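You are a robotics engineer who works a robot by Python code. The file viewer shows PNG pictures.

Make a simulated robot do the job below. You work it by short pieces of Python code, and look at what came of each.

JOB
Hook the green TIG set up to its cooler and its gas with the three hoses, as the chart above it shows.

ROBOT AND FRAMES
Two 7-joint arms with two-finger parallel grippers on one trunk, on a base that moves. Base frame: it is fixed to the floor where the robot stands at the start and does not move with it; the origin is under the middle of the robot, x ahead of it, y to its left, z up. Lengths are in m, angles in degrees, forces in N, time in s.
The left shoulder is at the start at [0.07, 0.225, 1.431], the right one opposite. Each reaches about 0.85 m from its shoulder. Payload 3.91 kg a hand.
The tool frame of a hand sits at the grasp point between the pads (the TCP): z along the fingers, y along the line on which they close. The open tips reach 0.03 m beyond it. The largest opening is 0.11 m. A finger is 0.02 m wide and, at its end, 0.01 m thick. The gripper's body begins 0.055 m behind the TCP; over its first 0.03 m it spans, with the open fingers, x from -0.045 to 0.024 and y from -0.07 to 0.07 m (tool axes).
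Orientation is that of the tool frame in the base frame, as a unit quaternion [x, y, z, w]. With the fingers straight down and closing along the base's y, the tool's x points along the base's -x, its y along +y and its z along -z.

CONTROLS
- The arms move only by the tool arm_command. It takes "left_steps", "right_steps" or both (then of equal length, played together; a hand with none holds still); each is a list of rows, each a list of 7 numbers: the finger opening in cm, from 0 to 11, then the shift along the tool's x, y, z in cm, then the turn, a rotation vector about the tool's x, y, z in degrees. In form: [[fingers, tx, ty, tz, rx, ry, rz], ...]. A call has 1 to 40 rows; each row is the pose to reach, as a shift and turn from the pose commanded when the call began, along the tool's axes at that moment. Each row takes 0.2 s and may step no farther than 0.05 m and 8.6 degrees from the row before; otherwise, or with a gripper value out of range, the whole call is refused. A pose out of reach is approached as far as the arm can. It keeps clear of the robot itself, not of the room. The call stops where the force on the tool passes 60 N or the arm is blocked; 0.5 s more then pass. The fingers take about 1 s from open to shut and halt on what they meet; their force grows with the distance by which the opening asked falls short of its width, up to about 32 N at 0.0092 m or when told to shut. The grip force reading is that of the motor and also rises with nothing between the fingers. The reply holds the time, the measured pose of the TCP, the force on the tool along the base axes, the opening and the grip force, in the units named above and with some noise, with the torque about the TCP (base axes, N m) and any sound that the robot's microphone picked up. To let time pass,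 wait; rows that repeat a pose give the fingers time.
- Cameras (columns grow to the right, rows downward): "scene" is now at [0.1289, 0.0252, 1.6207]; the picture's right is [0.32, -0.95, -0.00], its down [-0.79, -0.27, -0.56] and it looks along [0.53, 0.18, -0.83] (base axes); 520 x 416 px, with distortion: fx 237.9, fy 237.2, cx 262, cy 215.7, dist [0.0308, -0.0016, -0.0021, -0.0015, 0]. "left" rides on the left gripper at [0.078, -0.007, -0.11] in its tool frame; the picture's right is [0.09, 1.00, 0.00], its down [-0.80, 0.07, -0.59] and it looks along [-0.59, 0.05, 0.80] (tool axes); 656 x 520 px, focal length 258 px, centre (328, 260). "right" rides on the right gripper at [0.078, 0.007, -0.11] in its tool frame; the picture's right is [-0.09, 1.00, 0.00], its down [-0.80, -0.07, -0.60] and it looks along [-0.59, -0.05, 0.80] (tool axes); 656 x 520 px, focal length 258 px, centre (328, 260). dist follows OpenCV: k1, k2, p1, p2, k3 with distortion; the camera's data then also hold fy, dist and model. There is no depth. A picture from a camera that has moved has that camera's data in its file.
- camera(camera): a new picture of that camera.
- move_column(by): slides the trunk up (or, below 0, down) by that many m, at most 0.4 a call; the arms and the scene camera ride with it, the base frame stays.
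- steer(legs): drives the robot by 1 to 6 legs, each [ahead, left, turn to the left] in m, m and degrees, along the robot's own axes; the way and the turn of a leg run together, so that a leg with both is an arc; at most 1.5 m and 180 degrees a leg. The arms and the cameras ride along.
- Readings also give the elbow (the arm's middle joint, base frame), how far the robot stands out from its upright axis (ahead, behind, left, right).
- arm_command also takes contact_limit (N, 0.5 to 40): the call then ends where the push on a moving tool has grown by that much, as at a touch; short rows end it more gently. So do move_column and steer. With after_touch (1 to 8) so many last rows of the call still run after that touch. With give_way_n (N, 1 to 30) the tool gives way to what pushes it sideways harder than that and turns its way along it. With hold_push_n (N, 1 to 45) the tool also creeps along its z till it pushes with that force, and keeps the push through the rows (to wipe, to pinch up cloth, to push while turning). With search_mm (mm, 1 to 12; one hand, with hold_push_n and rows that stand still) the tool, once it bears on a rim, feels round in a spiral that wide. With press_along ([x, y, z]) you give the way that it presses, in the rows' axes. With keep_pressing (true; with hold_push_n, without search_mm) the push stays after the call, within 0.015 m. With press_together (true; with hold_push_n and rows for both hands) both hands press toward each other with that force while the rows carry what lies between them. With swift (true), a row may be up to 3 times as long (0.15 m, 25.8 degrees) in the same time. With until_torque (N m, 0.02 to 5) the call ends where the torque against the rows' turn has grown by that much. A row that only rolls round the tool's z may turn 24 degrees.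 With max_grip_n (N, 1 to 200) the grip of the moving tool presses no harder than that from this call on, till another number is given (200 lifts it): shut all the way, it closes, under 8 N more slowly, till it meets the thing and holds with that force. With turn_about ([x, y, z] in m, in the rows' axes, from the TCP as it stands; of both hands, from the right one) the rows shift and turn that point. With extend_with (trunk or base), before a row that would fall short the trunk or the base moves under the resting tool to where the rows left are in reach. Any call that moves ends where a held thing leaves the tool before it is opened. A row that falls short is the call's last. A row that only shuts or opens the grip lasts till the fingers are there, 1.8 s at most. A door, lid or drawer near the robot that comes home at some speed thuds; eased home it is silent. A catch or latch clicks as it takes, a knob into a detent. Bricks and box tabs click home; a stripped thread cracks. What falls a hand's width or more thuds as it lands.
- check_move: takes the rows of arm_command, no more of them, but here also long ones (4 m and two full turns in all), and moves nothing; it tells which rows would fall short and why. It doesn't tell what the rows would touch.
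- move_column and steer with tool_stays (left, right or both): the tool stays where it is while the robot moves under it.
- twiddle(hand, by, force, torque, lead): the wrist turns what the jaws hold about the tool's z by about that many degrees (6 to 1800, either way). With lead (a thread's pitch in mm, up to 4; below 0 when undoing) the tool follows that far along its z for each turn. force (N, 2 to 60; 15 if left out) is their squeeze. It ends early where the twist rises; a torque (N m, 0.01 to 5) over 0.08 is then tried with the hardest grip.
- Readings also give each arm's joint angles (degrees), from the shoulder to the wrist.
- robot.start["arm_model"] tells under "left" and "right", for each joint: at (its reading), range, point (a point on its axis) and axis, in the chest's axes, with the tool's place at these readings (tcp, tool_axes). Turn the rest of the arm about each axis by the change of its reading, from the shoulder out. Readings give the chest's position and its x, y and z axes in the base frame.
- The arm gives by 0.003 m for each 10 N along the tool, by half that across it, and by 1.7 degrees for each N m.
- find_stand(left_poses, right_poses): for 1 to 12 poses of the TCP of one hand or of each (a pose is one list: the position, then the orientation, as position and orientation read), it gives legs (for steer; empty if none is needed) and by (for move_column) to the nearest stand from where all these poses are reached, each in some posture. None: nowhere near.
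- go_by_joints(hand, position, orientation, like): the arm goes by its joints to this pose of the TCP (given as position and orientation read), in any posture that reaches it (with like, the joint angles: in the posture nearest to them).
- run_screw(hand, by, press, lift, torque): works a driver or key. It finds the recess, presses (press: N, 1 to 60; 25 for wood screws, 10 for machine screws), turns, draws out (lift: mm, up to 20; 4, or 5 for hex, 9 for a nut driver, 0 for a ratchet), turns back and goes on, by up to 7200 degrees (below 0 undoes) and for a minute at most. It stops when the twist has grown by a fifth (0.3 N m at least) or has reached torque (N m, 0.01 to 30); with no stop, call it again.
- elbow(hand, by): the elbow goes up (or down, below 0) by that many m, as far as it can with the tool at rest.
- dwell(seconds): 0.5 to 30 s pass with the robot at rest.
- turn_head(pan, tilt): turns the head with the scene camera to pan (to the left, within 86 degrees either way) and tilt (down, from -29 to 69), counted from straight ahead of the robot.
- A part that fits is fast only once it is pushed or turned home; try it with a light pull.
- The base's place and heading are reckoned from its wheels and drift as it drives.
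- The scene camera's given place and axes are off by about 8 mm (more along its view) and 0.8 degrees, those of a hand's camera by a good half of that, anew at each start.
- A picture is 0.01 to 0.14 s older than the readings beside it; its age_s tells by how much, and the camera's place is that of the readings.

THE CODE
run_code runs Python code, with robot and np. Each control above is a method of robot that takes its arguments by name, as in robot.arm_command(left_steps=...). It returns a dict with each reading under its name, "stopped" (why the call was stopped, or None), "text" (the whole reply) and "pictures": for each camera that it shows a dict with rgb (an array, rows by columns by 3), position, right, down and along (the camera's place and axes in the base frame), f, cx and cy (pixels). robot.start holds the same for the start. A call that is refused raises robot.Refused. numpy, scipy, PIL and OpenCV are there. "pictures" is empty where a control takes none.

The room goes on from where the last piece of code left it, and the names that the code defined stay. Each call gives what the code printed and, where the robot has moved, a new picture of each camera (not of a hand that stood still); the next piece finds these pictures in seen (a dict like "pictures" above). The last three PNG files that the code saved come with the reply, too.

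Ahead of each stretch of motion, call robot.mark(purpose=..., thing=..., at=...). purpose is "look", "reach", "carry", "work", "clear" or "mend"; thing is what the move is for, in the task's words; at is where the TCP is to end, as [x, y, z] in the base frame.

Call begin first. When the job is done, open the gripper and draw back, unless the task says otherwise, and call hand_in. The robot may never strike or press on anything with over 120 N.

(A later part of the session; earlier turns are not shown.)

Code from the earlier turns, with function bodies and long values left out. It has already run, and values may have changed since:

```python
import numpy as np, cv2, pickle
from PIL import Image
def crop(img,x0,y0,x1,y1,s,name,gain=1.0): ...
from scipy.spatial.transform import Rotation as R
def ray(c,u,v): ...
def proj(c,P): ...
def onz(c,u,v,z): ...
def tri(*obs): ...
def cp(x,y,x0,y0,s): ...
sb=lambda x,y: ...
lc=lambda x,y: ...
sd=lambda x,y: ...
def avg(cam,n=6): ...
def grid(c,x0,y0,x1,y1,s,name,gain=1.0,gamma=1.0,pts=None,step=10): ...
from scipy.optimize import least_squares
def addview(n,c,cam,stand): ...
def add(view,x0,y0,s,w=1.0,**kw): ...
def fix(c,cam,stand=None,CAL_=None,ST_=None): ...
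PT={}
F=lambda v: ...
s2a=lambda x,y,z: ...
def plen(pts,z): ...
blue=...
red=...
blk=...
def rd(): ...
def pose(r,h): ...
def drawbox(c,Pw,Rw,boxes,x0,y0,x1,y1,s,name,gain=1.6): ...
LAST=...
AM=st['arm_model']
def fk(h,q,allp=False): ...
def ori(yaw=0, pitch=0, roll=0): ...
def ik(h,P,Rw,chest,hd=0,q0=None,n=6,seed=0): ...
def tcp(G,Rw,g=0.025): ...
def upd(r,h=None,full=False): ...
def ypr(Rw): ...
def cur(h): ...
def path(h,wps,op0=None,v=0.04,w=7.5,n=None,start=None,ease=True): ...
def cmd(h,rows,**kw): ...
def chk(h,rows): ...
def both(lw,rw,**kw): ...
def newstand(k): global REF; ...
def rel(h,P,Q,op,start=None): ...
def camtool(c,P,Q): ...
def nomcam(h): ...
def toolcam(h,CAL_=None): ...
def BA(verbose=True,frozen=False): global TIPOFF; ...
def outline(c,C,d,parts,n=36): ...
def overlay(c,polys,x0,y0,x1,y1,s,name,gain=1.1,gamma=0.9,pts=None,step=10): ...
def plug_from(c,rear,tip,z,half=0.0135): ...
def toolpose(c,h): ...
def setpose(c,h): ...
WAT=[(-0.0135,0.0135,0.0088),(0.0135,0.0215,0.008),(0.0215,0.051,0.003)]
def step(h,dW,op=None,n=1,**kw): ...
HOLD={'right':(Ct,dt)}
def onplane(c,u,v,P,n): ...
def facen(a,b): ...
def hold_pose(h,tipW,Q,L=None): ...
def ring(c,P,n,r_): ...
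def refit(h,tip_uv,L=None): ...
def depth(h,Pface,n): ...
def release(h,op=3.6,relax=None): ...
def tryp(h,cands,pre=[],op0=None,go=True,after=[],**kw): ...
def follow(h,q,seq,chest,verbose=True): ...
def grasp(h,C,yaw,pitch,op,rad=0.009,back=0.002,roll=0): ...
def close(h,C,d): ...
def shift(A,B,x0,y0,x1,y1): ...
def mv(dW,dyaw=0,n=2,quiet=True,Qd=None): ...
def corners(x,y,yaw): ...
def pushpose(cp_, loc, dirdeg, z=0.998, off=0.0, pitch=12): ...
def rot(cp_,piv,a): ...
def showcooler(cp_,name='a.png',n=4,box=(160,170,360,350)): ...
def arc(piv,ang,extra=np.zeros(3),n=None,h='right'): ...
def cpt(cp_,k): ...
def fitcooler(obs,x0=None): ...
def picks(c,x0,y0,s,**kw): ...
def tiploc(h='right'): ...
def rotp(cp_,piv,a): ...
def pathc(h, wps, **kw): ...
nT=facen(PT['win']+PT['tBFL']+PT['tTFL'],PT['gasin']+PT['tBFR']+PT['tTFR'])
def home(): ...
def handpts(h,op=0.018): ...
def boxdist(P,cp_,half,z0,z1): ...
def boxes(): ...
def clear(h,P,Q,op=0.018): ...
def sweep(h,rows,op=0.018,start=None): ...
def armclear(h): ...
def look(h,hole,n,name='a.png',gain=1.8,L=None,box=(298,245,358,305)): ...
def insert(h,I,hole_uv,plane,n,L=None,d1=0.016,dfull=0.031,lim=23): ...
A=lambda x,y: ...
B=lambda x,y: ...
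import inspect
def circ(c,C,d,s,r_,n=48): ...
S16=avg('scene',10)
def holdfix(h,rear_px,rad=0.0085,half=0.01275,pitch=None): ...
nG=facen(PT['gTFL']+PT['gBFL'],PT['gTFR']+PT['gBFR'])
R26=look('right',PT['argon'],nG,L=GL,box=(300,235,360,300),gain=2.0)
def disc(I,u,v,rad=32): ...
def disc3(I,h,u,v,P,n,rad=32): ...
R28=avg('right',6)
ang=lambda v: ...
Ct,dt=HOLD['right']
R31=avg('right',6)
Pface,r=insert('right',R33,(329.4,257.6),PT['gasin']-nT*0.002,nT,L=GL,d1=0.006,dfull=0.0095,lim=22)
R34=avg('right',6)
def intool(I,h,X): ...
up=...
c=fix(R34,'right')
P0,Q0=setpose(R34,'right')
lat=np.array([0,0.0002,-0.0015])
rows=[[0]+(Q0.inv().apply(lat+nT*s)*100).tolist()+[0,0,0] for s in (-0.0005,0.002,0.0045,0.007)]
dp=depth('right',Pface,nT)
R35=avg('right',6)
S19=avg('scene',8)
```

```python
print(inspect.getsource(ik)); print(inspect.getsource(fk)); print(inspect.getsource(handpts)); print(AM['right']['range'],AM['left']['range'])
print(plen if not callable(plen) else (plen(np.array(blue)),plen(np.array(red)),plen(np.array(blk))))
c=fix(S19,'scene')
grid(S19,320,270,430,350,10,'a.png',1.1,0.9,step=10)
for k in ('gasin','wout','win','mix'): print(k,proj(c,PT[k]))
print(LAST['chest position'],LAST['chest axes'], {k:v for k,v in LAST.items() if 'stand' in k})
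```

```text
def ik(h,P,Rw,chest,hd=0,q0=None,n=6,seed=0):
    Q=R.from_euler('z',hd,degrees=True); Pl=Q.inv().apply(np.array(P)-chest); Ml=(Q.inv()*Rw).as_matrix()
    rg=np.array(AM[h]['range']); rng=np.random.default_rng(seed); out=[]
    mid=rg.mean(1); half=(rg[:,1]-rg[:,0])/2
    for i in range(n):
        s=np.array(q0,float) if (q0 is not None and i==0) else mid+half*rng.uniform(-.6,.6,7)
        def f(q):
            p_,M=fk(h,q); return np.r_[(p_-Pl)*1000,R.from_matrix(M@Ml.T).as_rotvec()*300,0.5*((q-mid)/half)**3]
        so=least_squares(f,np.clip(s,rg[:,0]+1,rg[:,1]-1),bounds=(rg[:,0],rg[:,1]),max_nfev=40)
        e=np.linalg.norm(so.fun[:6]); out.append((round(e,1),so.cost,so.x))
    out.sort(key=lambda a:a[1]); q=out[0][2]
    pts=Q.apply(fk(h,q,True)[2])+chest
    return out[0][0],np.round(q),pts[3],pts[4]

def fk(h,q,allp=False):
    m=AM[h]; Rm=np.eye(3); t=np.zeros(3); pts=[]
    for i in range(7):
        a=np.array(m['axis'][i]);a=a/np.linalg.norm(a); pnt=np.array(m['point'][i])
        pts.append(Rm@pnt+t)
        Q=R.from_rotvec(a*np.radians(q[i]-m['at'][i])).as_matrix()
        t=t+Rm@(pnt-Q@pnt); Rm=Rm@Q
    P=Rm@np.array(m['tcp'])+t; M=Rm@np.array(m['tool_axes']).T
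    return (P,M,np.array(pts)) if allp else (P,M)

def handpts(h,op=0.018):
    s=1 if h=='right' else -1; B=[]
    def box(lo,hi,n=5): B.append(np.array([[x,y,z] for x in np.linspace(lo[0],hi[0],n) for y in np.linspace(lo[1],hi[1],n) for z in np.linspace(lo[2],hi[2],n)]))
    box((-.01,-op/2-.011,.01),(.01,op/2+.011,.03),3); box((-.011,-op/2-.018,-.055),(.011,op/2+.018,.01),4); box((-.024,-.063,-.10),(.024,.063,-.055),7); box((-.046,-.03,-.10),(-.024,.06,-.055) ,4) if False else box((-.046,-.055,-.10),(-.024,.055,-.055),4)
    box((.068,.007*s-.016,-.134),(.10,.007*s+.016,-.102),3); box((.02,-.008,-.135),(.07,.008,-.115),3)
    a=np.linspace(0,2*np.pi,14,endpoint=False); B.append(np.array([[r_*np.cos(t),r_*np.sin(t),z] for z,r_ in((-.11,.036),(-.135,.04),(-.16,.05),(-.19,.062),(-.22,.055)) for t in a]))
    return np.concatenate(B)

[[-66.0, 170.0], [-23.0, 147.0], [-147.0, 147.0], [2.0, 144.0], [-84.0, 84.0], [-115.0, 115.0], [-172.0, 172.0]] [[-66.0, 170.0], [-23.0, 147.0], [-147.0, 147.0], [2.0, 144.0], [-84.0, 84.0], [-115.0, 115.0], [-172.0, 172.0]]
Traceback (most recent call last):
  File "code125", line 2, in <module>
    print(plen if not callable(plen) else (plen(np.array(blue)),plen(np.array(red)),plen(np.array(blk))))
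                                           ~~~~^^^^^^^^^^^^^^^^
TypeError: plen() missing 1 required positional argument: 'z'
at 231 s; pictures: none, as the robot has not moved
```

```python
c=fix(S19,'scene')
grid(S19,320,270,430,350,10,'a.png',1.1,0.9,step=10)
for k in ('gasin','wout','win','mix'): print(k,proj(c,PT[k]))
print(LAST['chest position'],LAST['chest axes'], {k:v for k,v in LAST.items() if 'stand' in k})
c26=fix(R26,'right'); c31=fix(R31,'right')
print('b2',tri((c26,369,141),(c31,277,68)),tri((c26,495,82),(c31,349,18)))
c13=fix(S16,'scene'); grid(S16,260,285,330,345,14,'b.png',1.1,0.9,step=5)
```

```text
gasin [292.6294 226.3695]
wout [265.3383 224.6286]
win [241.1745 223.1378]
mix [334.3842 270.8545]
[0.1606, 0.7042, 1.3731] [[1.0, -0.002, -0.0042], [0.002, 1.0, -0.0015], [0.0042, 0.0014, 1.0]] {'stands out': [0.656, 0.265, 0.587, 0.332]}
b2 (array([0.5555, 0.44  , 0.8389]), array([0.0004, 0.0004])) (array([0.5344, 0.5033, 0.8349]), array([0.0005, 0.0005]))
at 231 s; pictures: a.png, b.png
```

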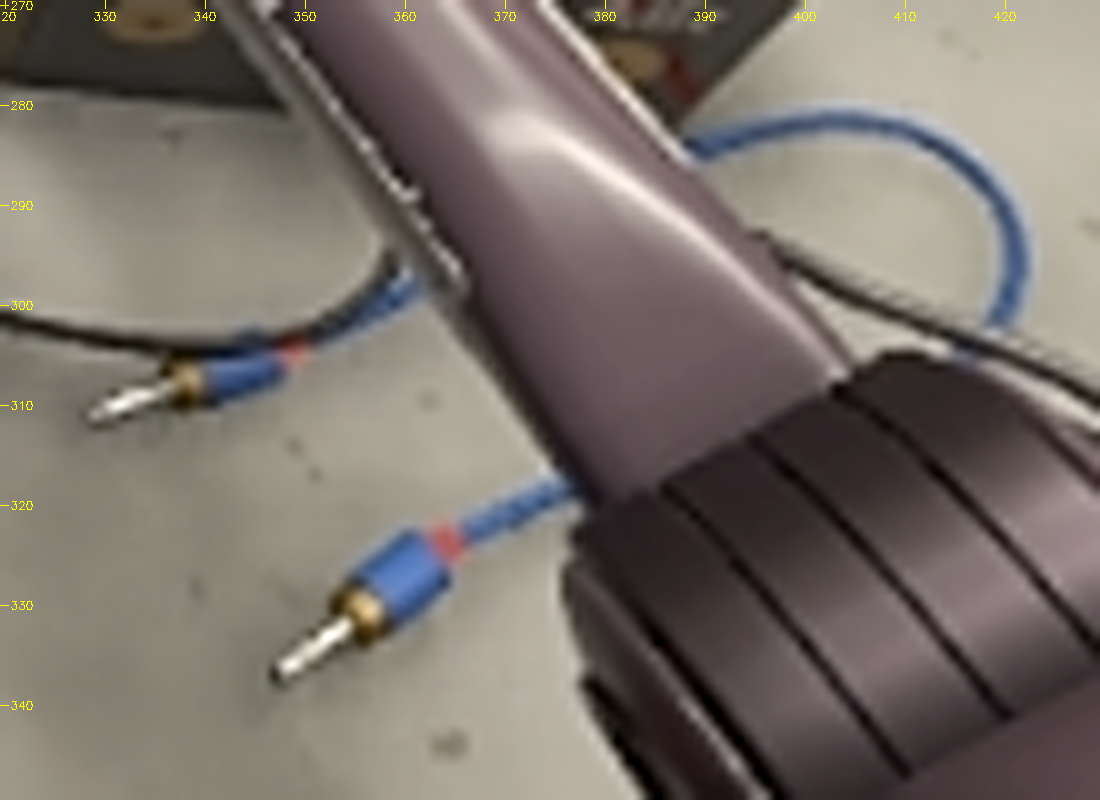

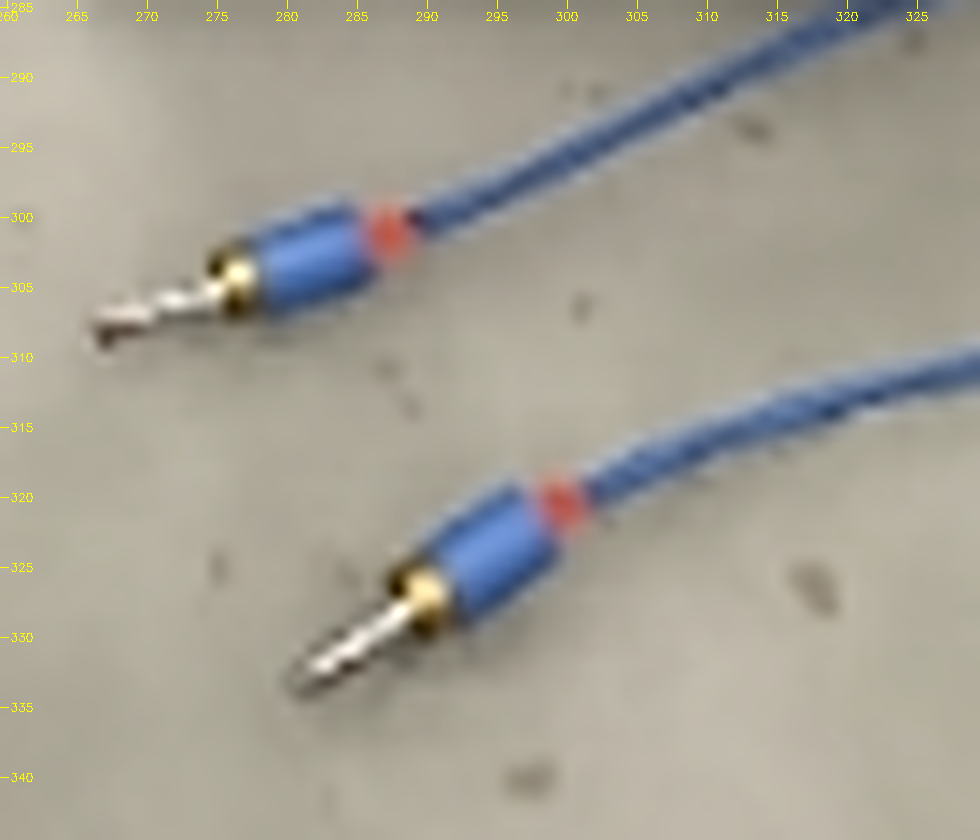

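```python
ca,cb=fix(S16,'scene'),fix(S19,'scene')
A1,e=tri((ca,299.5,320.5),(cb,364.4,323.5)); B1,e2=tri((ca,280.8,333.8),(cb,346.8,337.5)); print(A1,e,B1,e2,np.linalg.norm(A1-B1))
print(tri((ca,287.2,301.3),(cb,348.8,304.8)),tri((ca,266.3,308.5),(cb,328.5,311.5)))
A1,B1=onz(cb,364.4,323.5,.829),onz(cb,346.8,337.5,.829); print(A1,B1,np.linalg.norm(A1-B1),ang(B1-A1))
d4=(B1-A1)/np.linalg.norm(B1-A1); C4=A1+0.019*d4; yaw4=ang(d4)
ch=np.array(LAST['chest position'])
Qg=ori(yaw4,22); Tk=tcp(C4,Qg,0.024); print(Tk,clear('right',Tk,Qg,0.036))
for s in range(4): print(ik('right',Tk,Qg,ch,seed=s,n=3))
P0,Q0=cur('right')
w=[(P0+[-0.03,0,0.04],Q0,3.6),([0.63,0.59,0.99],ori(25,22),3.6),([0.53,0.47,0.97],ori(90,22),3.6),(Tk+[0.003,-0.003,0.06],Qg,3.6),(Tk+[0,0,0.04],Qg,3.6)]
rows=path('right',w,op0=3.6,v=0.035); chk('right',rows+[rel('right',Tk,Qg,3.6)]); print(sweep('right',rows,0.036))
qs=follow('right',np.array(LAST['right_joint angles']),[(a_,b_) for a_,b_,_ in w]+[(Tk,Qg)],ch)
```

```text
[0.5014 0.4073 0.8461] [0. 0.] [0.4656 0.4614 0.8336] [0.0008 0.0008] 0.06606998137148835
(array([0.5542, 0.4419, 0.8475]), array([0.0012, 0.0012])) (array([0.5323, 0.5053, 0.8422]), array([0.0004, 0.0004]))
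[0.5064 0.4003 0.829 ] [0.4659 0.46   0.829 ] 0.07208793817412813 124.13572863387418
[0.5008 0.4086 0.8513] {'cooler': 248, 'chandle': 331, 'tig': 282, 'gas': 50, 'ghandle': 125, 'table': 0}
(np.float64(0.0), array([ 52.,  61., -93.,  87., -57.,   6., -13.]), array([0.3534, 0.2261, 1.2725]), array([0.5538, 0.3332, 1.0993]))
(np.float64(0.0), array([ 52.,  61., -93.,  87., -57.,   6., -13.]), array([0.3534, 0.2261, 1.2725]), array([0.5538, 0.3332, 1.0993]))
(np.float64(0.0), array([ 33.,  59., -65.,  85., -68.,  -2., -19.]), array([0.3253, 0.2313, 1.2349]), array([0.5571, 0.3235, 1.0957]))
(np.float64(0.0), array([ 53.,  61., -94.,  87., -57.,   6., -12.]), array([0.3548, 0.2261, 1.2742]), array([0.5536, 0.3336, 1.0994]))
22 rows: every row is in reach
{'cooler': 59, 'chandle': 117, 'tig': 21, 'gas': 30, 'ghandle': 79, 'table': 40}
0.0 [ 29.  12. -32.  74. -37. -69.  69.] elbow [0.39 0.43 1.12]
0.0 [ -3.  -7.  -2. 110. -38. -87.  14.] elbow [0.23 0.52 1.08]
0.0 [  -7.  -11.   13.  115.   30. -114. -133.] elbow [0.21 0.53 1.08]
0.0 [  -2.  -12.   30.  102.   -0. -115. -153.] elbow [0.24 0.53 1.08]
0.0 [  -1.  -14.   33.  100.   -6. -111. -150.] elbow [0.24 0.54 1.08]
0.0 [   1.  -15.   40.   92.  -24. -106. -139.] elbow [0.25 0.55 1.08]
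at 231 s; pictures: scene
```

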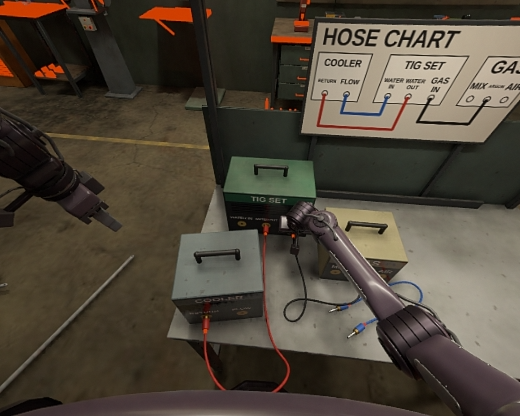

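```python
for yaw_ in (60,30,0,-30,-60):
    for pit_ in (30,60,90):
        d_=R.from_euler('z',yaw_,degrees=True).apply([1,0,0]); off={30:0.12,60:0.085,90:0.04}[pit_]; z={30:1.56,60:1.59,90:1.62}[pit_]
        P_=np.array([0.53,0.36,z])+d_*off
        e,q,el,wr=ik('right',P_,ori(yaw_,pit_),ch,n=4); print(yaw_,pit_,P_.round(2),e,q,el.round(2),wr.round(2))
print('left')
for al in (90,110,130):
    Q_=ori(al,-68); P_=tcp([0.53,0.36,1.05],Q_,0.018)
    e,q,el,wr=ik('left',P_,Q_,ch,n=6); print(al,Q_.apply([0,0,1]).round(2),e,q,el.round(2),wr.round(2))
```

```text
60 30 [0.59 0.46 1.56] 0.0 [ -2. 147.  33.  83. -76.  76.  72.] [0.25 0.32 1.63] [0.49 0.43 1.75]
60 60 [0.57 0.43 1.59] 0.0 [ 13. 116.  32.  98. -50.  64.  99.] [0.21 0.21 1.51] [0.42 0.3  1.69]
60 90 [0.55 0.39 1.62] 0.0 [  8.  85.  51. 106. -49.  50. 103.] [0.24 0.18 1.36] [0.38 0.22 1.61]
30 30 [0.63 0.42 1.56] 0.0 [ -3. 147.  32.  81. -73.  61.  98.] [0.25 0.32 1.63] [0.5  0.42 1.75]
30 60 [0.6  0.4  1.59] 0.0 [  9. 113.  45. 103. -67.  36. 111.] [0.22 0.21 1.5 ] [0.39 0.33 1.7 ]
30 90 [0.56 0.38 1.62] 0.0 [ 90. 104. -33. 120. -41.  24. 118.] [0.16 0.19 1.39] [0.33 0.27 1.61]
0 30 [0.65 0.36 1.56] 0.3 [ -7. 147.  35.  77. -84.  45. 114.] [0.27 0.32 1.63] [0.51 0.41 1.76]
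0 60 [0.62 0.36 1.59] 0.0 [ 19. 126.  31. 107. -67.  21. 133.] [0.18 0.24 1.55] [0.38 0.38 1.7 ]
0 90 [0.57 0.36 1.62] 0.0 [ 58. 111.   4. 129. -56.  -4. 134.] [0.15 0.2  1.45] [0.31 0.36 1.62]
-30 30 [0.63 0.3  1.56] 0.0 [ 162.  -17.  116.   80.   72.   52. -129.] [0.32 0.55 1.65] [0.48 0.34 1.75]
-30 60 [0.6  0.32 1.59] 0.0 [ 16. 142.  28. 107. -77.  12. 155.] [0.18 0.3  1.61] [0.4  0.44 1.71]
-30 90 [0.56 0.34 1.62] 0.0 [  65.   34.   -0.  133.    4. -112.   10.] [0.46 0.31 1.29] [0.42 0.41 1.55]
-60 30 [0.59 0.26 1.56] 0.0 [ 159.  -21.  108.   82.   67.   59. -111.] [0.33 0.57 1.64] [0.47 0.34 1.75]
-60 60 [0.57 0.29 1.59] 55.7 [ 15. 147.  21. 108. -84.   6. 171.] [0.18 0.32 1.62] [0.43 0.44 1.69]
-60 90 [0.55 0.33 1.62] 26.1 [  76.  -23.   -0.  121.   84.   -9. -108.] [0.5  0.6  1.33] [0.44 0.55 1.6 ]
left
90 [-0.   -0.93 -0.37] 0.0 [  59.   -2.  -96.   77.  -13.   -0. -121.] [0.48 0.9  1.22] [0.53 0.62 1.16]
110 [ 0.32 -0.87 -0.37] 0.0 [  52.   -2.  -98.   84.    1.  -25. -122.] [0.46 0.9  1.19] [0.47 0.62 1.14]
130 [ 0.6  -0.71 -0.37] 0.0 [  47.  -10. -103.   83.   22.  -46. -127.] [0.44 0.86 1.17] [0.4  0.58 1.12]
at 231 s; pictures: none, as the robot has not moved
```

```python
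C4=np.array([0.4935,0.4195,0.835]); Qg=ori(yaw4,16); Tk=tcp(C4,Qg,0.021); P0,Q0=cur('right')
robot.mark(purpose='reach',thing='blue hose plug',at=[float(x) for x in Tk])
w=[(P0+[-0.03,0,0.04],Q0,3.6),([0.63,0.59,0.99],ori(25,20),3.6),([0.54,0.47,0.97],ori(88,16),3.8),(Tk+[0.003,-0.003,0.065],Qg,4),(Tk+[0,0,0.05],Qg,4)]
rows=path('right',w,op0=3.6,v=0.04); print(sweep('right',rows,0.036))
tryp('right',[w],pre=release('right',3.6,relax=nT*0.001),op0=3.6,v=0.04,after=[(Tk,Qg,4)])
R36=avg('right',6); c=fix(R36,'right')
overlay(c,outline(c,C4,d4,WAT),280,120,380,250,8,'a.png',1.3)
```

```text
{'cooler': 60, 'chandle': 117, 'tig': 23, 'gas': 29, 'ghandle': 80, 'table': 54}
0 22 every row is in reach
right t 239.2 P [0.496, 0.4127, 0.9037] ypr [124.4  16.1   0. ] F [0.1, 0.1, -0.1] T [0.0, -0.02, 0.04] open 0.0396 grip 0.1 q [-9.0, -9.0, 20.6, 107.1, 11.7, -109.1, -157.4] elb [0.1954, 0.5186, 1.0763]
base [0.1545, 0.7037, 0.0] chest z 1.3724 stopped None right joints allow a turn about the tool's z of: [120.0, -10.0] stops so far: 1, the hardest at 80 N
at 239 s; pictures: scene, right, a.png
```

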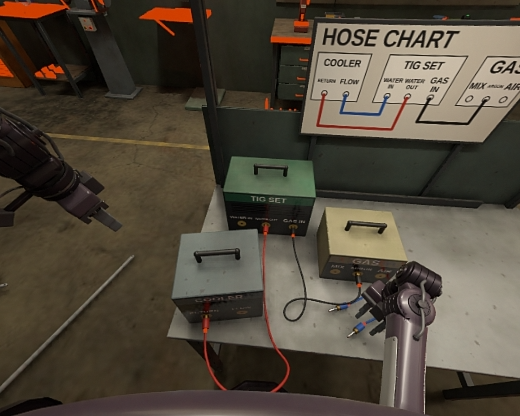

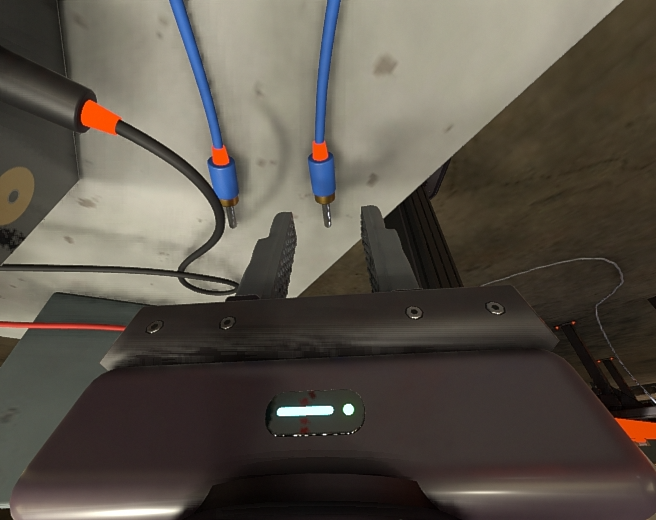

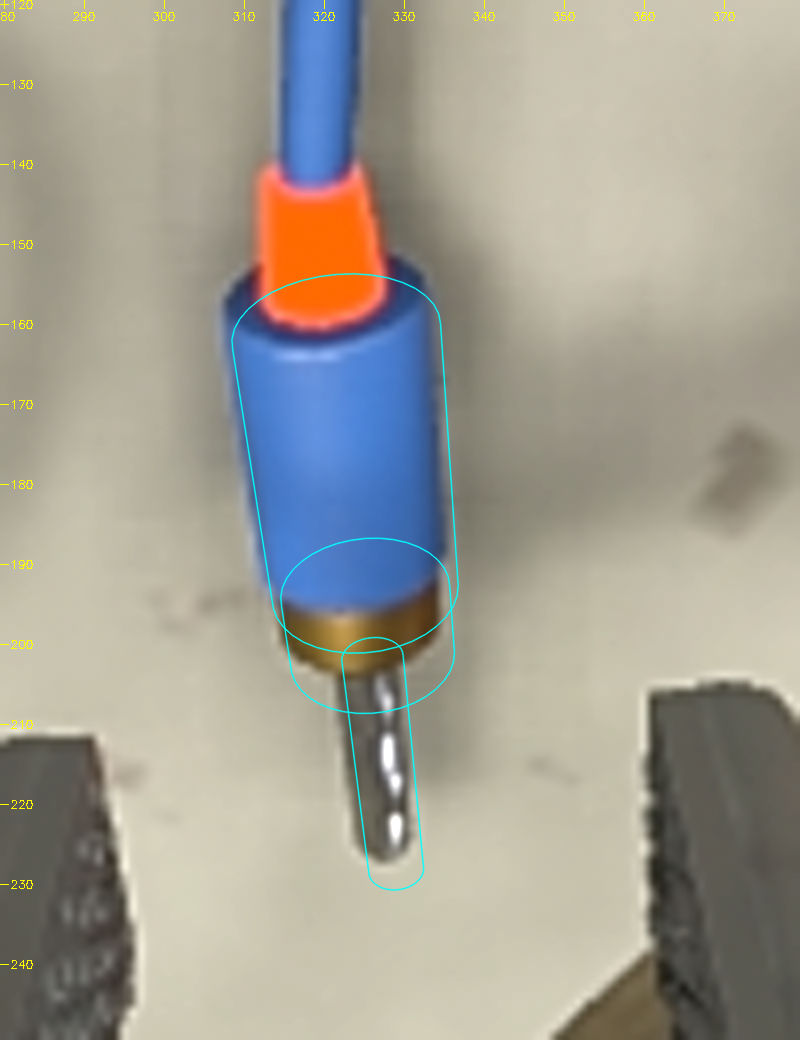

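```python
print(tri((c,319.5,150),(cb,364.4,323.5)),tri((c,327.5,226),(cb,346.8,337.5)))
print(tri((c,319.5,150),(ca,299.5,320.5)),tri((c,327.5,226),(ca,280.8,333.8)))
c26=fix(R26,'right'); print('b2',tri((c,220,156),(c26,369,141)),tri((c,233.5,227),(c26,495,82)))
print('b1 boot',tri((c,319.5,150),(c26,294,40)))
for zr,zt in ((.829,.829),(.832,.829),(.835,.829),(.835,.825),(.838,.83),(.832,.832)):
    A_,B_=onz(c,320.3,156.5,zr),onz(c,327.5,225.5,zt); print(zr,zt,'len %.4f'%np.linalg.norm(A_-B_),'width %.4f'%(26.2*((A_-c['position'])@c['along'])/258),ang(B_-A_))
C_,y_=plug_from(c,(320.3,156.5),(327.5,225.5),0.829); d_=R.from_euler('z',y_,degrees=True).apply([1,0,0])
overlay(c,outline(c,C_,d_,WAT),295,135,355,235,10,'a.png',1.3)
```

```text
(array([0.5053, 0.4025, 0.8339]), array([0.0003, 0.0003])) (array([0.4656, 0.4616, 0.8328]), array([0.0007, 0.0007]))
(array([0.5053, 0.4046, 0.8311]), array([0.0007, 0.0007])) (array([0.4665, 0.4614, 0.8334]), array([0., 0.]))
b2 (array([0.5615, 0.4411, 0.8299]), array([0.0002, 0.0002])) (array([0.5375, 0.5056, 0.8298]), array([0.0004, 0.0004]))
b1 boot (array([0.5049, 0.4067, 0.8279]), array([0.0014, 0.0014]))
0.829 0.829 len 0.0668 width 0.0180 123.62874089435091
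0.832 0.829 len 0.0687 width 0.0177 123.48824203220545
0.835 0.829 len 0.0707 width 0.0173 123.35487100134488
0.835 0.825 len 0.0751 width 0.0173 123.19690141743865
0.838 0.83 len 0.0716 width 0.0170 123.26759766237016
0.832 0.832 len 0.0656 width 0.0177 123.62874089435086
rear [0.5016 0.409  0.829 ] tip [0.4645 0.4647 0.829 ] len 0.0668 yaw 123.6
at 239 s; pictures: a.png
```

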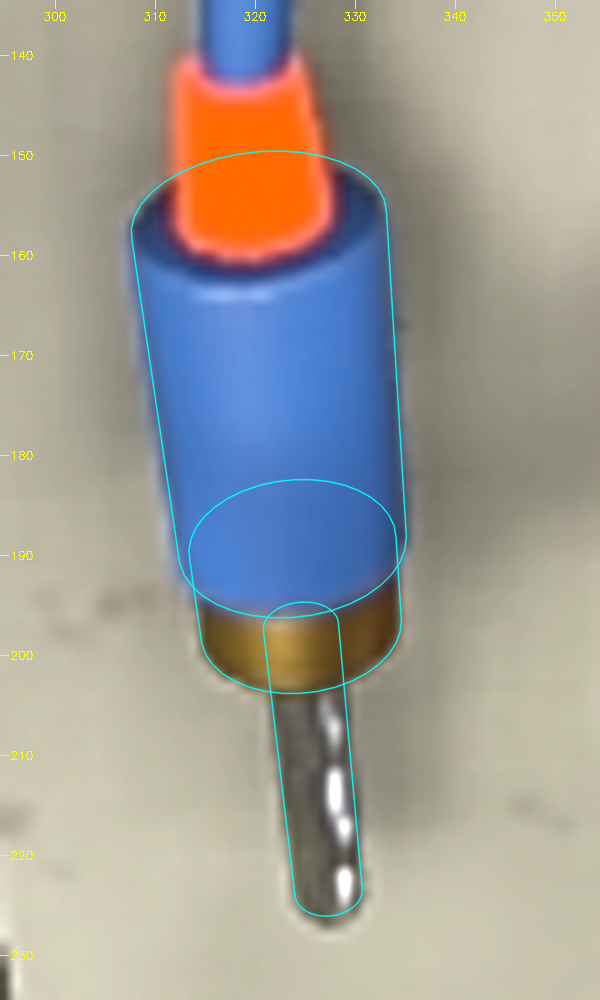

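```python
C4,yaw4,d4=C_,y_,d_
Qg=ori(yaw4,22); Tk=tcp(C4+0.001*d4,Qg,0.0237)
t=robot.check_move(right_steps=path('right',[(Tk+[0,0,0.007],Qg,3.6),(Tk-[0,0,0.004],Qg,3.6)],v=0.03))['text']; print(t)
if 'every' in t:
    T=grasp('right',C4,yaw4,22,3.6,rad=0.009,back=-0.001)
    R37=close('right',C4,d4)
    Ct,dt=HOLD['right']; c=toolcam('right')
    overlay(dict(c,rgb=R37['rgb']),outline(c,Ct,dt,WAT),295,190,365,280,11,'a.png',1.4,0.8,step=5)
```

```text
every row is in reach
right t 240.3 P [0.496, 0.4124, 0.8617] ypr [123.9  22.1   0.2] F [-0.2, 0.1, 1.3] T [-0.01, 0.01, 0.0] open 0.0364 grip 0.1 q [-4.3, -10.7, 26.1, 96.1, 11.0, -107.0, -160.9] elb [0.2195, 0.5256, 1.0759]
base [0.1545, 0.7037, 0.0] chest z 1.3724 stopped None right joints allow a turn about the tool's z of: [130.0, 0.0] stops so far: 1, the hardest at 80 N
right t 242.1 P [0.4995, 0.4151, 0.8506] ypr [123.9  22.1   0.2] F [0.2, 0.4, 0.5] T [0.02, 0.01, -0.02] open 0.0364 grip 0.2 q [-3.5, -10.7, 26.2, 93.9, 10.8, -105.4, -160.6] elb [0.2208, 0.5258, 1.0759]
base [0.1545, 0.7037, 0.0] chest z 1.3724 stopped stopped in row 7 (right hand): the force on the tool changed by as much as was asked; the commanded pose now lies on the row's line, as far along as the tool got right joints allow a turn about the tool's z of: [130.0, 0.0] stops so far: 1, the hardest at 80 N stopped in row 7 (right hand): the force on the tool changed by as much as was asked; the commanded pose now lies on the row's line, as far along as the tool got
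expected [0.4984 0.4137 0.8509]
right t 243.5 P [0.4982, 0.4157, 0.8516] ypr [123.9  22.1   0.3] F [-0.1, 0.0, 0.9] T [-0.02, -0.02, 0.02] open 0.0167 grip 32.3 q [-3.6, -10.7, 26.3, 94.0, 10.7, -105.4, -160.6] elb [0.2203, 0.5228, 1.0786]
base [0.1545, 0.7037, 0.0] chest z 1.3724 stopped None right joints allow a turn about the tool's z of: [130.0, -10.0] stops so far: 1, the hardest at 80 N
hold [0.0018 0.     0.0245] [-0.926   0.      0.3776]
at 244 s; pictures: scene, right, a.png
```

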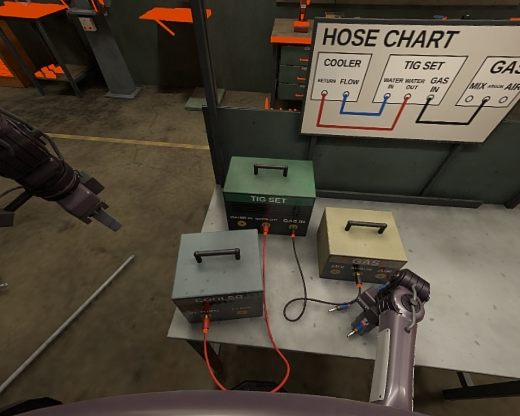

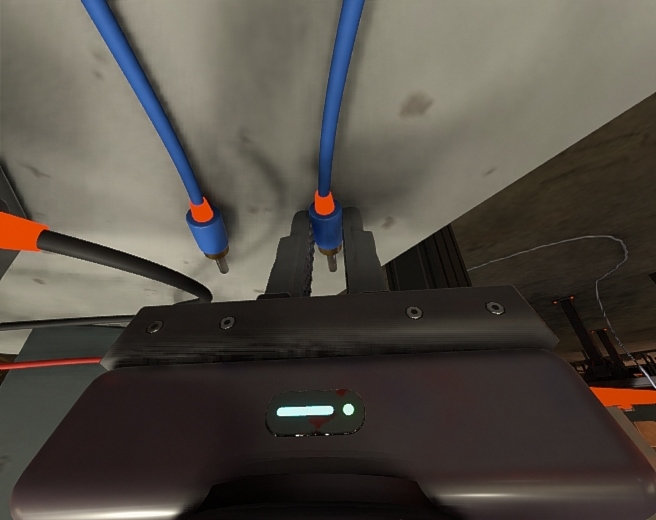

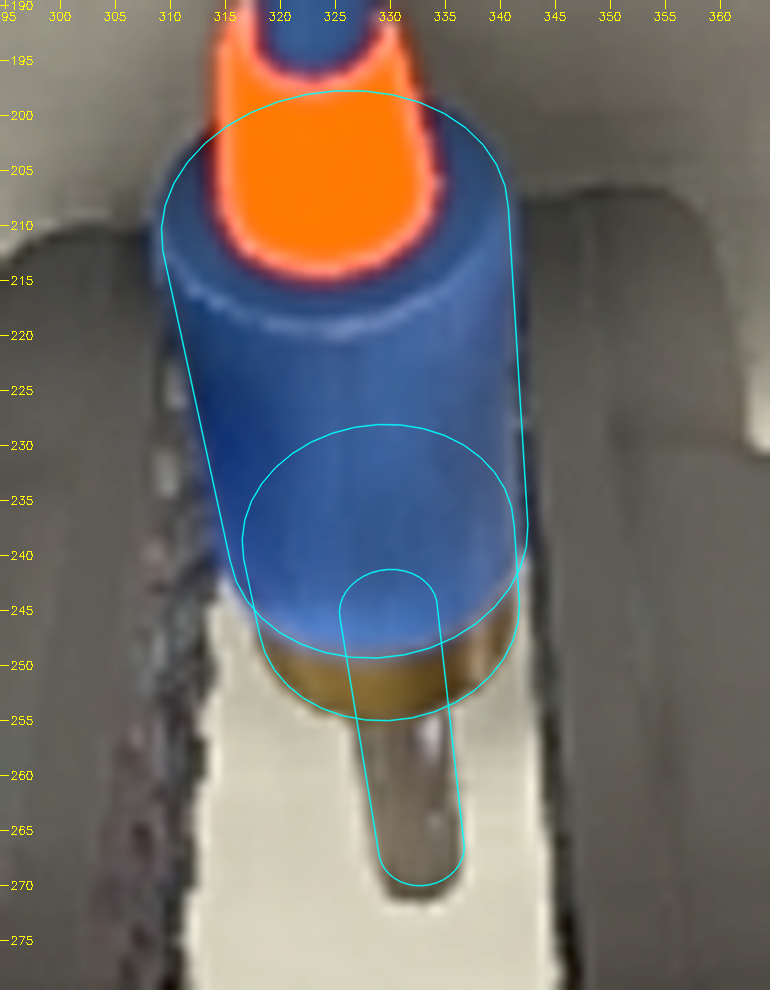

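```python
P0,Q0=cur('right')
w1=[(P0+[0.003,-0.006,0.025],Q0,0),([0.55,0.29,0.99],ori(90,20),0),([0.64,0.11,1.15],ori(35,42),0),([0.72,0.07,1.33],ori(-5,72),0)]
w2=[([0.75,0.12,1.55],ori(-12,95),0),([0.76,0.30,1.67],ori(-10,100),0),([0.76,0.47,1.67],ori(-5,100),0)]
rows=path('right',w1+w2,op0=0,v=0.045); print(len(rows)); chk('right',rows[:40]); print(sweep('right',rows))
qs=follow('right',np.array(LAST['right_joint angles']),[(a_,b_) for a_,b_,_ in w1+w2],ch)
for al in (90,110,130):
    Q_=ori(al,-68); P_=tcp([0.73,0.47,1.115],Q_,0.018)
    e,q,el,wr=ik('left',P_,Q_,ch,n=6); print(al,Q_.apply([0,0,1]).round(2),e,q,el.round(2),wr.round(2))
```

```text
36
36 rows: right hand would fall short: row 3, 4, 5, 6, 7, 8, 9, 10, 11, 12, 13, 14, 15, 16, 17, 18, 19, 20, 21, 22, 23, 24, 25, 26, 27, 28, 29, 30, 31, 32, 33, 34, 35, 36 (row 3: the arm would meet the robot's body; short by 0.005 m and 1.0 degrees; another posture of the arm reaches the last pose; with extend_with the robot looks for a place from which the rows are in reach)
{'cooler': 248, 'chandle': 325, 'tig': 281, 'gas': 40, 'ghandle': 125, 'table': 24}
0.0 [  -1.  -14.   34.   97.   -9. -110. -148.] elbow [0.24 0.54 1.08]
25.6 [  14.   -6.   47.   99.   -0. -115. -134.] elbow [0.31 0.5  1.09]
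12.6 [  51.   16.   69.   75.    0. -115.  -96.] elbow [0.45 0.38 1.2 ]
0.0 [ 72.   6.  71.  88.  10. -89. -80.] elbow [0.51 0.43 1.29]
0.0 [ 84.  -2.  62.  91. -10. -74. -52.] elbow [0.53 0.47 1.35]
0.0 [ 72.   8.  21.  98. -21. -70.   3.] elbow [0.51 0.43 1.3 ]
0.0 [ 71.  17.  -8. 104. -22. -73.  36.] elbow [0.5  0.39 1.3 ]
90 [-0.   -0.93 -0.37] 0.0 [  76.    4.  -96.   56.  -18.   31. -114.] [0.52 0.93 1.3 ] [0.7  0.72 1.23]
110 [ 0.32 -0.87 -0.37] 0.0 [  65.   10.  -83.   74.  -19.   -1. -116.] [0.5  0.96 1.25] [0.64 0.72 1.22]
130 [ 0.6  -0.71 -0.37] 0.0 [  65.    9.  -89.   83.   -6.  -28. -106.] [0.5  0.96 1.25] [0.59 0.69 1.21]
at 244 s; pictures: scene
```

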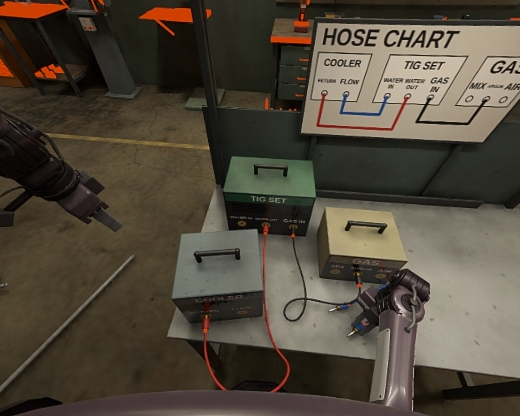

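```python
cands=[
[(P0+[0.003,0.0,0.025],ori(118,18),0),([0.53,0.40,0.95],ori(80,14),0),([0.57,0.31,1.04],ori(35,25),0),([0.65,0.13,1.17],ori(-5,45),0),([0.72,0.09,1.33],ori(-15,72),0)],
[(P0+[0.003,0.003,0.025],ori(116,16),0),([0.54,0.42,0.95],ori(70,12),0),([0.58,0.33,1.04],ori(20,28),0),([0.66,0.13,1.17],ori(-15,50),0),([0.72,0.09,1.33],ori(-20,75),0)],
[(P0+[0.003,0.003,0.025],ori(116,16),0),([0.54,0.43,0.94],ori(75,12),0),([0.57,0.40,1.02],ori(20,28),0),([0.66,0.16,1.15],ori(-15,50),0),([0.72,0.09,1.33],ori(-20,75),0)]]
for w1 in cands:
    rows=path('right',w1+w2,op0=0,v=0.045); chk('right',rows[:40]); print(sweep('right',rows))
    qs=follow('right',np.array(LAST['right_joint angles']),[(a_,b_) for a_,b_,_ in w1],ch)
```

```text
39 rows: every row is in reach
{'cooler': 243, 'chandle': 318, 'tig': 265, 'gas': 52, 'ghandle': 126, 'table': 15}
0.0 [  -5.  -15.   30.  101.   -4. -105. -145.] elbow [0.22 0.54 1.08]
0.0 [  -6.   -8.   20.  112.   27. -108. -127.] elbow [0.21 0.52 1.08]
0.0 [   8.   -6.   35.  114.   38. -113. -105.] elbow [0.28 0.5  1.08]
0.0 [ 39.   4.  54. 100.  34. -98. -83.] elbow [0.42 0.44 1.15]
0.0 [ 69.  -2.  65.  96.  26. -79. -86.] elbow [0.51 0.47 1.27]
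40 rows: every row is in reach
{'cooler': 235, 'chandle': 310, 'tig': 248, 'gas': 44, 'ghandle': 119, 'table': 11}
0.0 [  -7.  -14.   28.  102.   -2. -103. -143.] elbow [0.21 0.54 1.08]
0.0 [  -8.   -5.   12.  113.   35. -105. -116.] elbow [0.2  0.5  1.07]
0.0 [   4.   -8.   28.  118.   51. -105.  -97.] elbow [0.27 0.51 1.08]
0.0 [ 42.  -2.  55. 103.  40. -87. -86.] elbow [0.43 0.48 1.16]
0.0 [ 67.  -6.  68. 100.  11. -73. -73.] elbow [0.5  0.49 1.26]
40 rows: every row is in reach
{'cooler': 225, 'chandle': 297, 'tig': 241, 'gas': 45, 'ghandle': 104, 'table': 10}
0.0 [  -7.  -14.   28.  102.   -2. -103. -143.] elbow [0.21 0.54 1.08]
0.0 [  -8.   -6.   11.  111.   34. -104. -120.] elbow [0.2  0.51 1.07]
0.0 [ -4. -13.  16. 123.  59. -97. -97.] elbow [0.22 0.54 1.08]
0.0 [ 41.  -9.  56. 107.  43. -83. -89.] elbow [0.43 0.51 1.15]
0.0 [ 64.  -5.  67. 100.   3. -74. -64.] elbow [0.5  0.49 1.25]
at 244 s; pictures: scene
```

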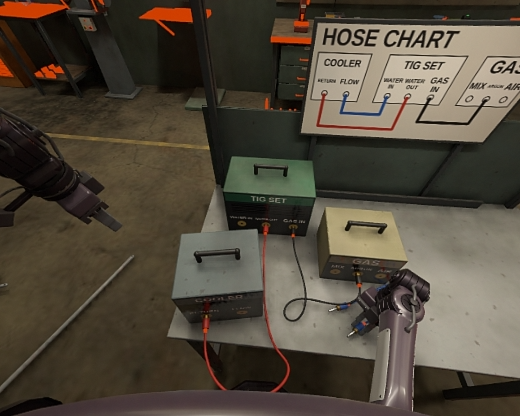

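```python
robot.mark(purpose='carry',thing='blue hose',at=[0.76,0.47,1.67])
w1=cands[0][:4]+[([0.685,0.10,1.25],ori(-11,58),0)]
tryp('right',[w1],op0=0,v=0.035)
S20=avg('scene',4); Image.fromarray(S20['rgb']).resize((1040,832),Image.LANCZOS).save('a.png')
```

```text
0 23 every row is in reach
right t 244.4 P [0.5008, 0.4159, 0.8637] ypr [120.7  19.9   0.2] F [-0.2, 0.1, 0.0] T [-0.01, 0.0, -0.01] open 0.0167 grip 31.8 q [-5.2, -11.3, 25.1, 97.9, 11.5, -105.2, -157.5] elb [0.2157, 0.5273, 1.0747]
base [0.1545, 0.7037, 0.0] chest z 1.3723 stopped stopped in row 3 (right hand): the arm was blocked (arm near the robot's body); the commanded pose is now the measured one right joints allow a turn about the tool's z of: [130.0, 0.0] stops so far: 2, the hardest at 80 N stopped in row 3 (right hand): the arm was blocked (arm near the robot's body); the commanded pose is now the measured one
at 244 s; pictures: scene, right, a.png
```

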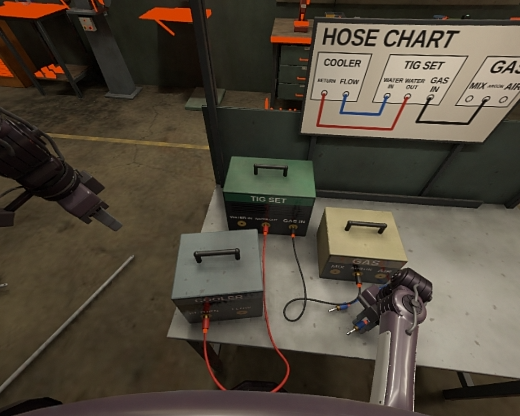

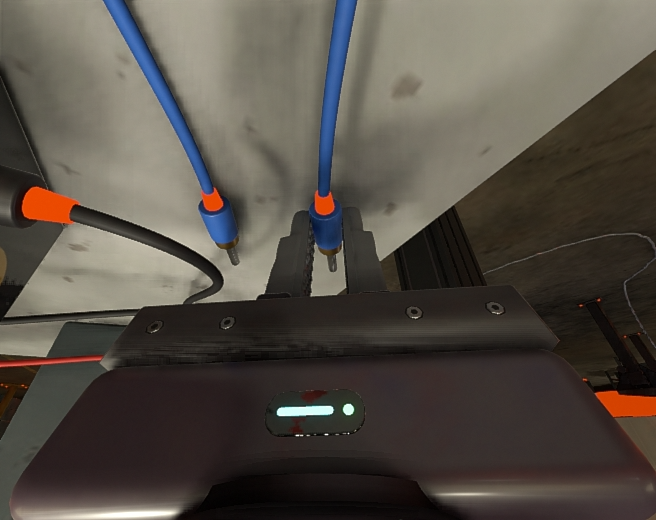

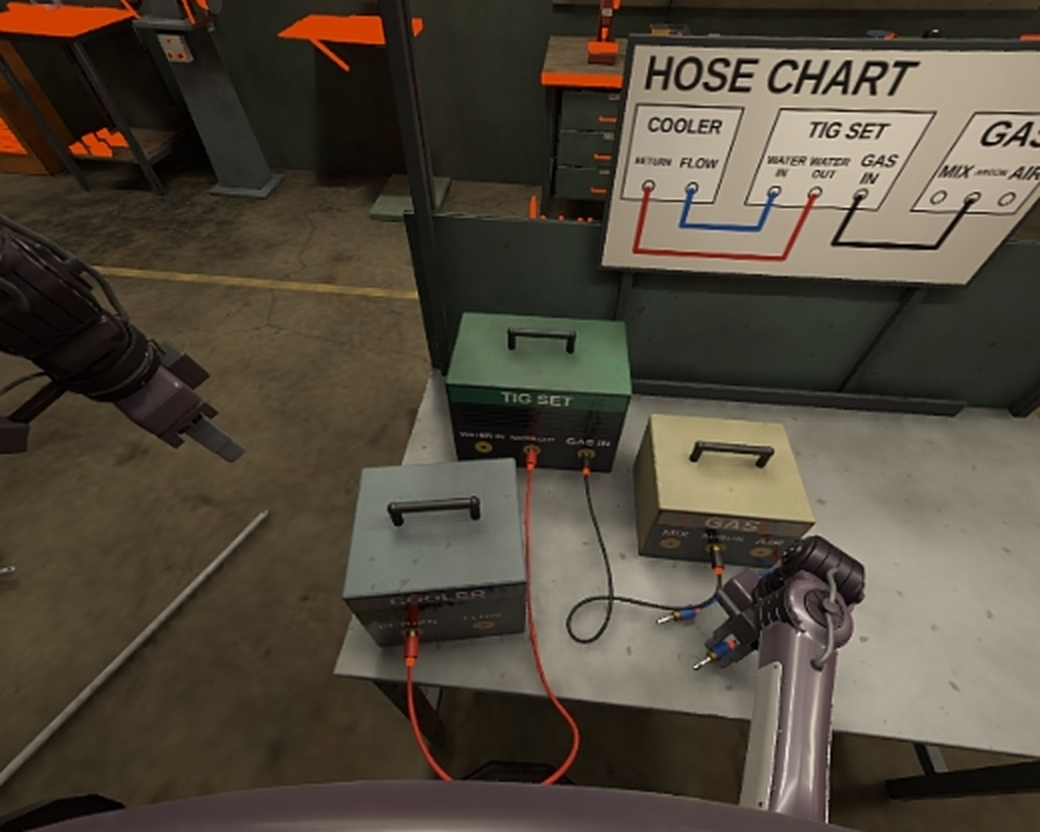

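```python
rg=np.array(AM['right']['range'])
def manifold(h,P,Q,q0,q3s,ch=ch):
    out=[]
    for q3 in q3s:
        def f(x):
            q=np.r_[x[:2],q3,x[2:]]; p_,M=fk(h,q); return np.r_[(p_-(np.array(P)-ch))*1000,R.from_matrix(M@Q.as_matrix().T).as_rotvec()*300]
        so=least_squares(f,np.r_[q0[:2],q0[3:]],max_nfev=40); q=np.r_[so.x[:2],q3,so.x[2:]]
        out.append(q); print('  ',np.round(q).astype(int),'el',(fk(h,q,True)[2][3]+ch).round(3),'ok' if ((q>rg[:,0]+2)&(q<rg[:,1]-2)).all() else '')
    return out
q0=np.array(LAST['right_joint angles']); P0,Q0=cur('right')
for P_,Q_,q7 in [(P0,Q0,-157),([0.50,0.41,0.875],ori(105,20),-145),([0.505,0.40,0.895],ori(85,18),-130),([0.53,0.37,0.95],ori(55,20),-110),([0.57,0.30,1.03],ori(20,28),-90)]:
    print(P_,ypr(Q_)); manifold('right',P_,Q_,np.r_[q0[:6],q7],[10,17,25,33,42])
```

```text
[0.5008 0.4159 0.8637] [120.6615  19.8919   0.2043]
   [  -5    0   10   93   54 -109 -185] el [0.221 0.477 1.073] 
   [  -6   -6   17   95   35 -106 -172] el [0.216 0.503 1.074] 
   [  -5  -11   25   97   12 -105 -158] el [0.218 0.528 1.077] ok
   [  -3  -15   33   97   -9 -105 -144] el [0.228 0.546 1.08 ] ok
   [   1  -18   42   96  -32 -106 -129] el [0.247 0.559 1.085] ok
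[0.5, 0.41, 0.875] [105.  20.   0.]
   [  -5    1   10   94   68 -112 -183] el [0.22  0.47  1.073] 
   [  -6   -5   17   97   50 -108 -172] el [0.216 0.501 1.074] 
   [  -6  -12   25  100   28 -105 -158] el [0.216 0.531 1.078] ok
   [  -4  -17   33  101    6 -104 -144] el [0.223 0.554 1.082] ok
   [   0  -20   42  101  -17 -104 -130] el [0.239 0.571 1.088] ok
[0.505, 0.4, 0.895] [85. 18. -0.]
   [  -6    2   10   99   77 -112 -171] el [0.214 0.465 1.073] 
   [  -7   -5   17  102   60 -107 -162] el [0.211 0.501 1.074] ok
   [  -6  -13   25  105   37 -103 -148] el [0.212 0.536 1.079] ok
   [  -5  -18   33  107   15 -102 -134] el [0.218 0.563 1.085] ok
   [  -2  -23   42  107   -8 -102 -120] el [0.233 0.583 1.091] 
[0.53, 0.37, 0.95] [55. 20.  0.]
   [  -5    9   10  105   86 -117 -146] el [0.219 0.43  1.077] 
   [  -5    0   17  108   71 -112 -141] el [0.221 0.472 1.073] ok
   [  -4   -9   25  111   51 -107 -131] el [0.226 0.517 1.075] ok
   [  -2  -16   33  113   30 -104 -119] el [0.235 0.553 1.082] ok
   [   2  -22   42  114    8 -103 -106] el [0.251 0.581 1.092] 
[0.57, 0.3, 1.03] [20. 28.  0.]
   [  -2   24   10  107  103 -126 -122] el [0.239 0.352 1.101] 
   [   0   15   17  109   92 -119 -120] el [0.248 0.397 1.085] 
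   [   3    4   25  112   75 -112 -115] el [0.261 0.451 1.076] ok
   [   6   -6   33  115   55 -107 -106] el [0.275 0.499 1.078] ok
   [  10  -14   42  117   32 -104  -94] el [0.292 0.54  1.087] ok
at 244 s; pictures: none, as the robot has not moved
```

```python
wA=[([0.507,0.39,0.872],ori(112,19),0),([0.52,0.355,0.895],ori(85,16),0),([0.55,0.315,0.955],ori(48,20),0),([0.59,0.25,1.04],ori(15,32),0),([0.65,0.13,1.17],ori(-8,48),0),([0.685,0.10,1.25],ori(-11,58),0)]
for (P_,Q_,_),q7 in zip(wA,[-150,-130,-110,-95,-90,-80]):
    print(P_,ypr(Q_).round() if hasattr(ypr(Q_),'round') else ypr(Q_)); manifold('right',P_,Q_,np.r_[q0[:6],q7],[17,25,33,42,52])
rows=path('right',wA,op0=0,v=0.03); chk('right',rows); print(sweep('right',rows))
```

```text
[0.507, 0.39, 0.872] [112.  19.   0.]
   [  -4   -2   17   94   49 -108 -178] el [0.227 0.484 1.073] 
   [  -4   -8   25   97   27 -106 -163] el [0.226 0.513 1.075] ok
   [  -2  -13   33   98    5 -105 -149] el [0.233 0.534 1.078] ok
   [   1  -16   42   97  -19 -105 -134] el [0.249 0.551 1.082] ok
   [   7  -19   52   95  -42 -107 -119] el [0.274 0.561 1.088] ok
[0.52, 0.355, 0.895] [85. 16.  0.]
   [  -2    2   17   95   69 -110 -170] el [0.237 0.461 1.074] 
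   [  -2   -5   25   98   48 -105 -157] el [0.235 0.496 1.073] ok
   [  -1  -11   33  101   25 -103 -142] el [0.238 0.525 1.077] ok
   [   2  -16   42  102    0 -102 -126] el [0.25  0.547 1.082] ok
   [   6  -19   52  101  -26 -103 -110] el [0.271 0.56  1.088] ok
[0.55, 0.315, 0.955] [48. 20.  0.]
   [   1   11   17   98   85 -118 -147] el [0.25  0.417 1.08 ] 
   [   2    2   25  101   69 -111 -139] el [0.257 0.46  1.075] ok
   [   4   -6   33  104   48 -107 -128] el [0.264 0.498 1.076] ok
   [   7  -13   42  107   25 -104 -113] el [0.276 0.532 1.082] ok
   [  11  -18   52  107   -1 -104  -98] el [0.295 0.555 1.091] ok
[0.59, 0.25, 1.04] [15. 32.  0.]
   [   5   24   17   98  105 -128 -129] el [0.268 0.35  1.105] 
   [   8   15   25  101   93 -119 -127] el [0.285 0.395 1.091] 
   [  12    5   33  104   78 -112 -122] el [0.304 0.441 1.086] ok
   [  16   -4   42  108   56 -106 -110] el [0.322 0.488 1.089] ok
   [  20  -12   52  110   29 -102  -94] el [0.34  0.526 1.1  ] ok
[0.65, 0.13, 1.17] [-8. 48.  0.]
   [  23   39   17   83  120 -133 -124] el [0.331 0.284 1.171] 
   [  27   31   25   85  113 -123 -127] el [0.357 0.315 1.158] 
   [  32   23   33   88  104 -113 -129] el [0.385 0.35  1.153] 
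   [  38   14   42   92   89 -103 -123] el [0.413 0.392 1.155] 
   [ 40   4  52 100  53 -96 -98] el [0.428 0.443 1.154] ok
[0.685, 0.1, 1.25] [-11.  58.   0.]
   [  39   40   17   75  124 -132 -131] el [0.382 0.281 1.21 ] 
   [  43   34   25   76  120 -122 -137] el [0.406 0.306 1.207] 
   [  48   27   33   78  116 -112 -143] el [0.432 0.332 1.213] 
   [  56   22   42   78  115 -101 -152] el [0.46  0.355 1.232] 
   [  66   26   52   66  151  -97 -201] el [0.471 0.334 1.277] 
25 rows: every row is in reach
{'cooler': 257, 'chandle': 334, 'tig': 286, 'gas': 44, 'ghandle': 128, 'table': 16}
at 244 s; pictures: scene
```

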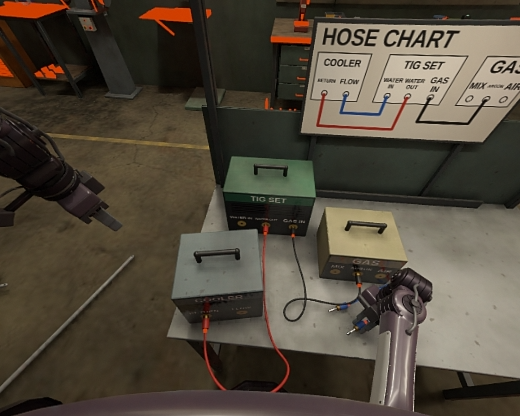

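```python
cmd('right',rows)
S20=avg('scene',4); Image.fromarray(S20['rgb']).resize((1040,832),Image.LANCZOS).save('a.png')
```

```text
right t 250.6 P [0.6822, 0.1006, 1.2512] ypr [-10.8  57.8  -0.1] F [-0.1, 0.9, -1.0] T [0.01, -0.04, -0.01] open 0.0168 grip 32.2 q [53.5, 6.8, 53.0, 95.5, 54.9, -92.2, -101.5] elb [0.4707, 0.4256, 1.2073]
base [0.1545, 0.7037, 0.0] chest z 1.3725 stopped None right joints allow a turn about the tool's z of: [300.0, -180.0] stops so far: 2, the hardest at 80 N
at 251 s; pictures: scene, right, a.png
```

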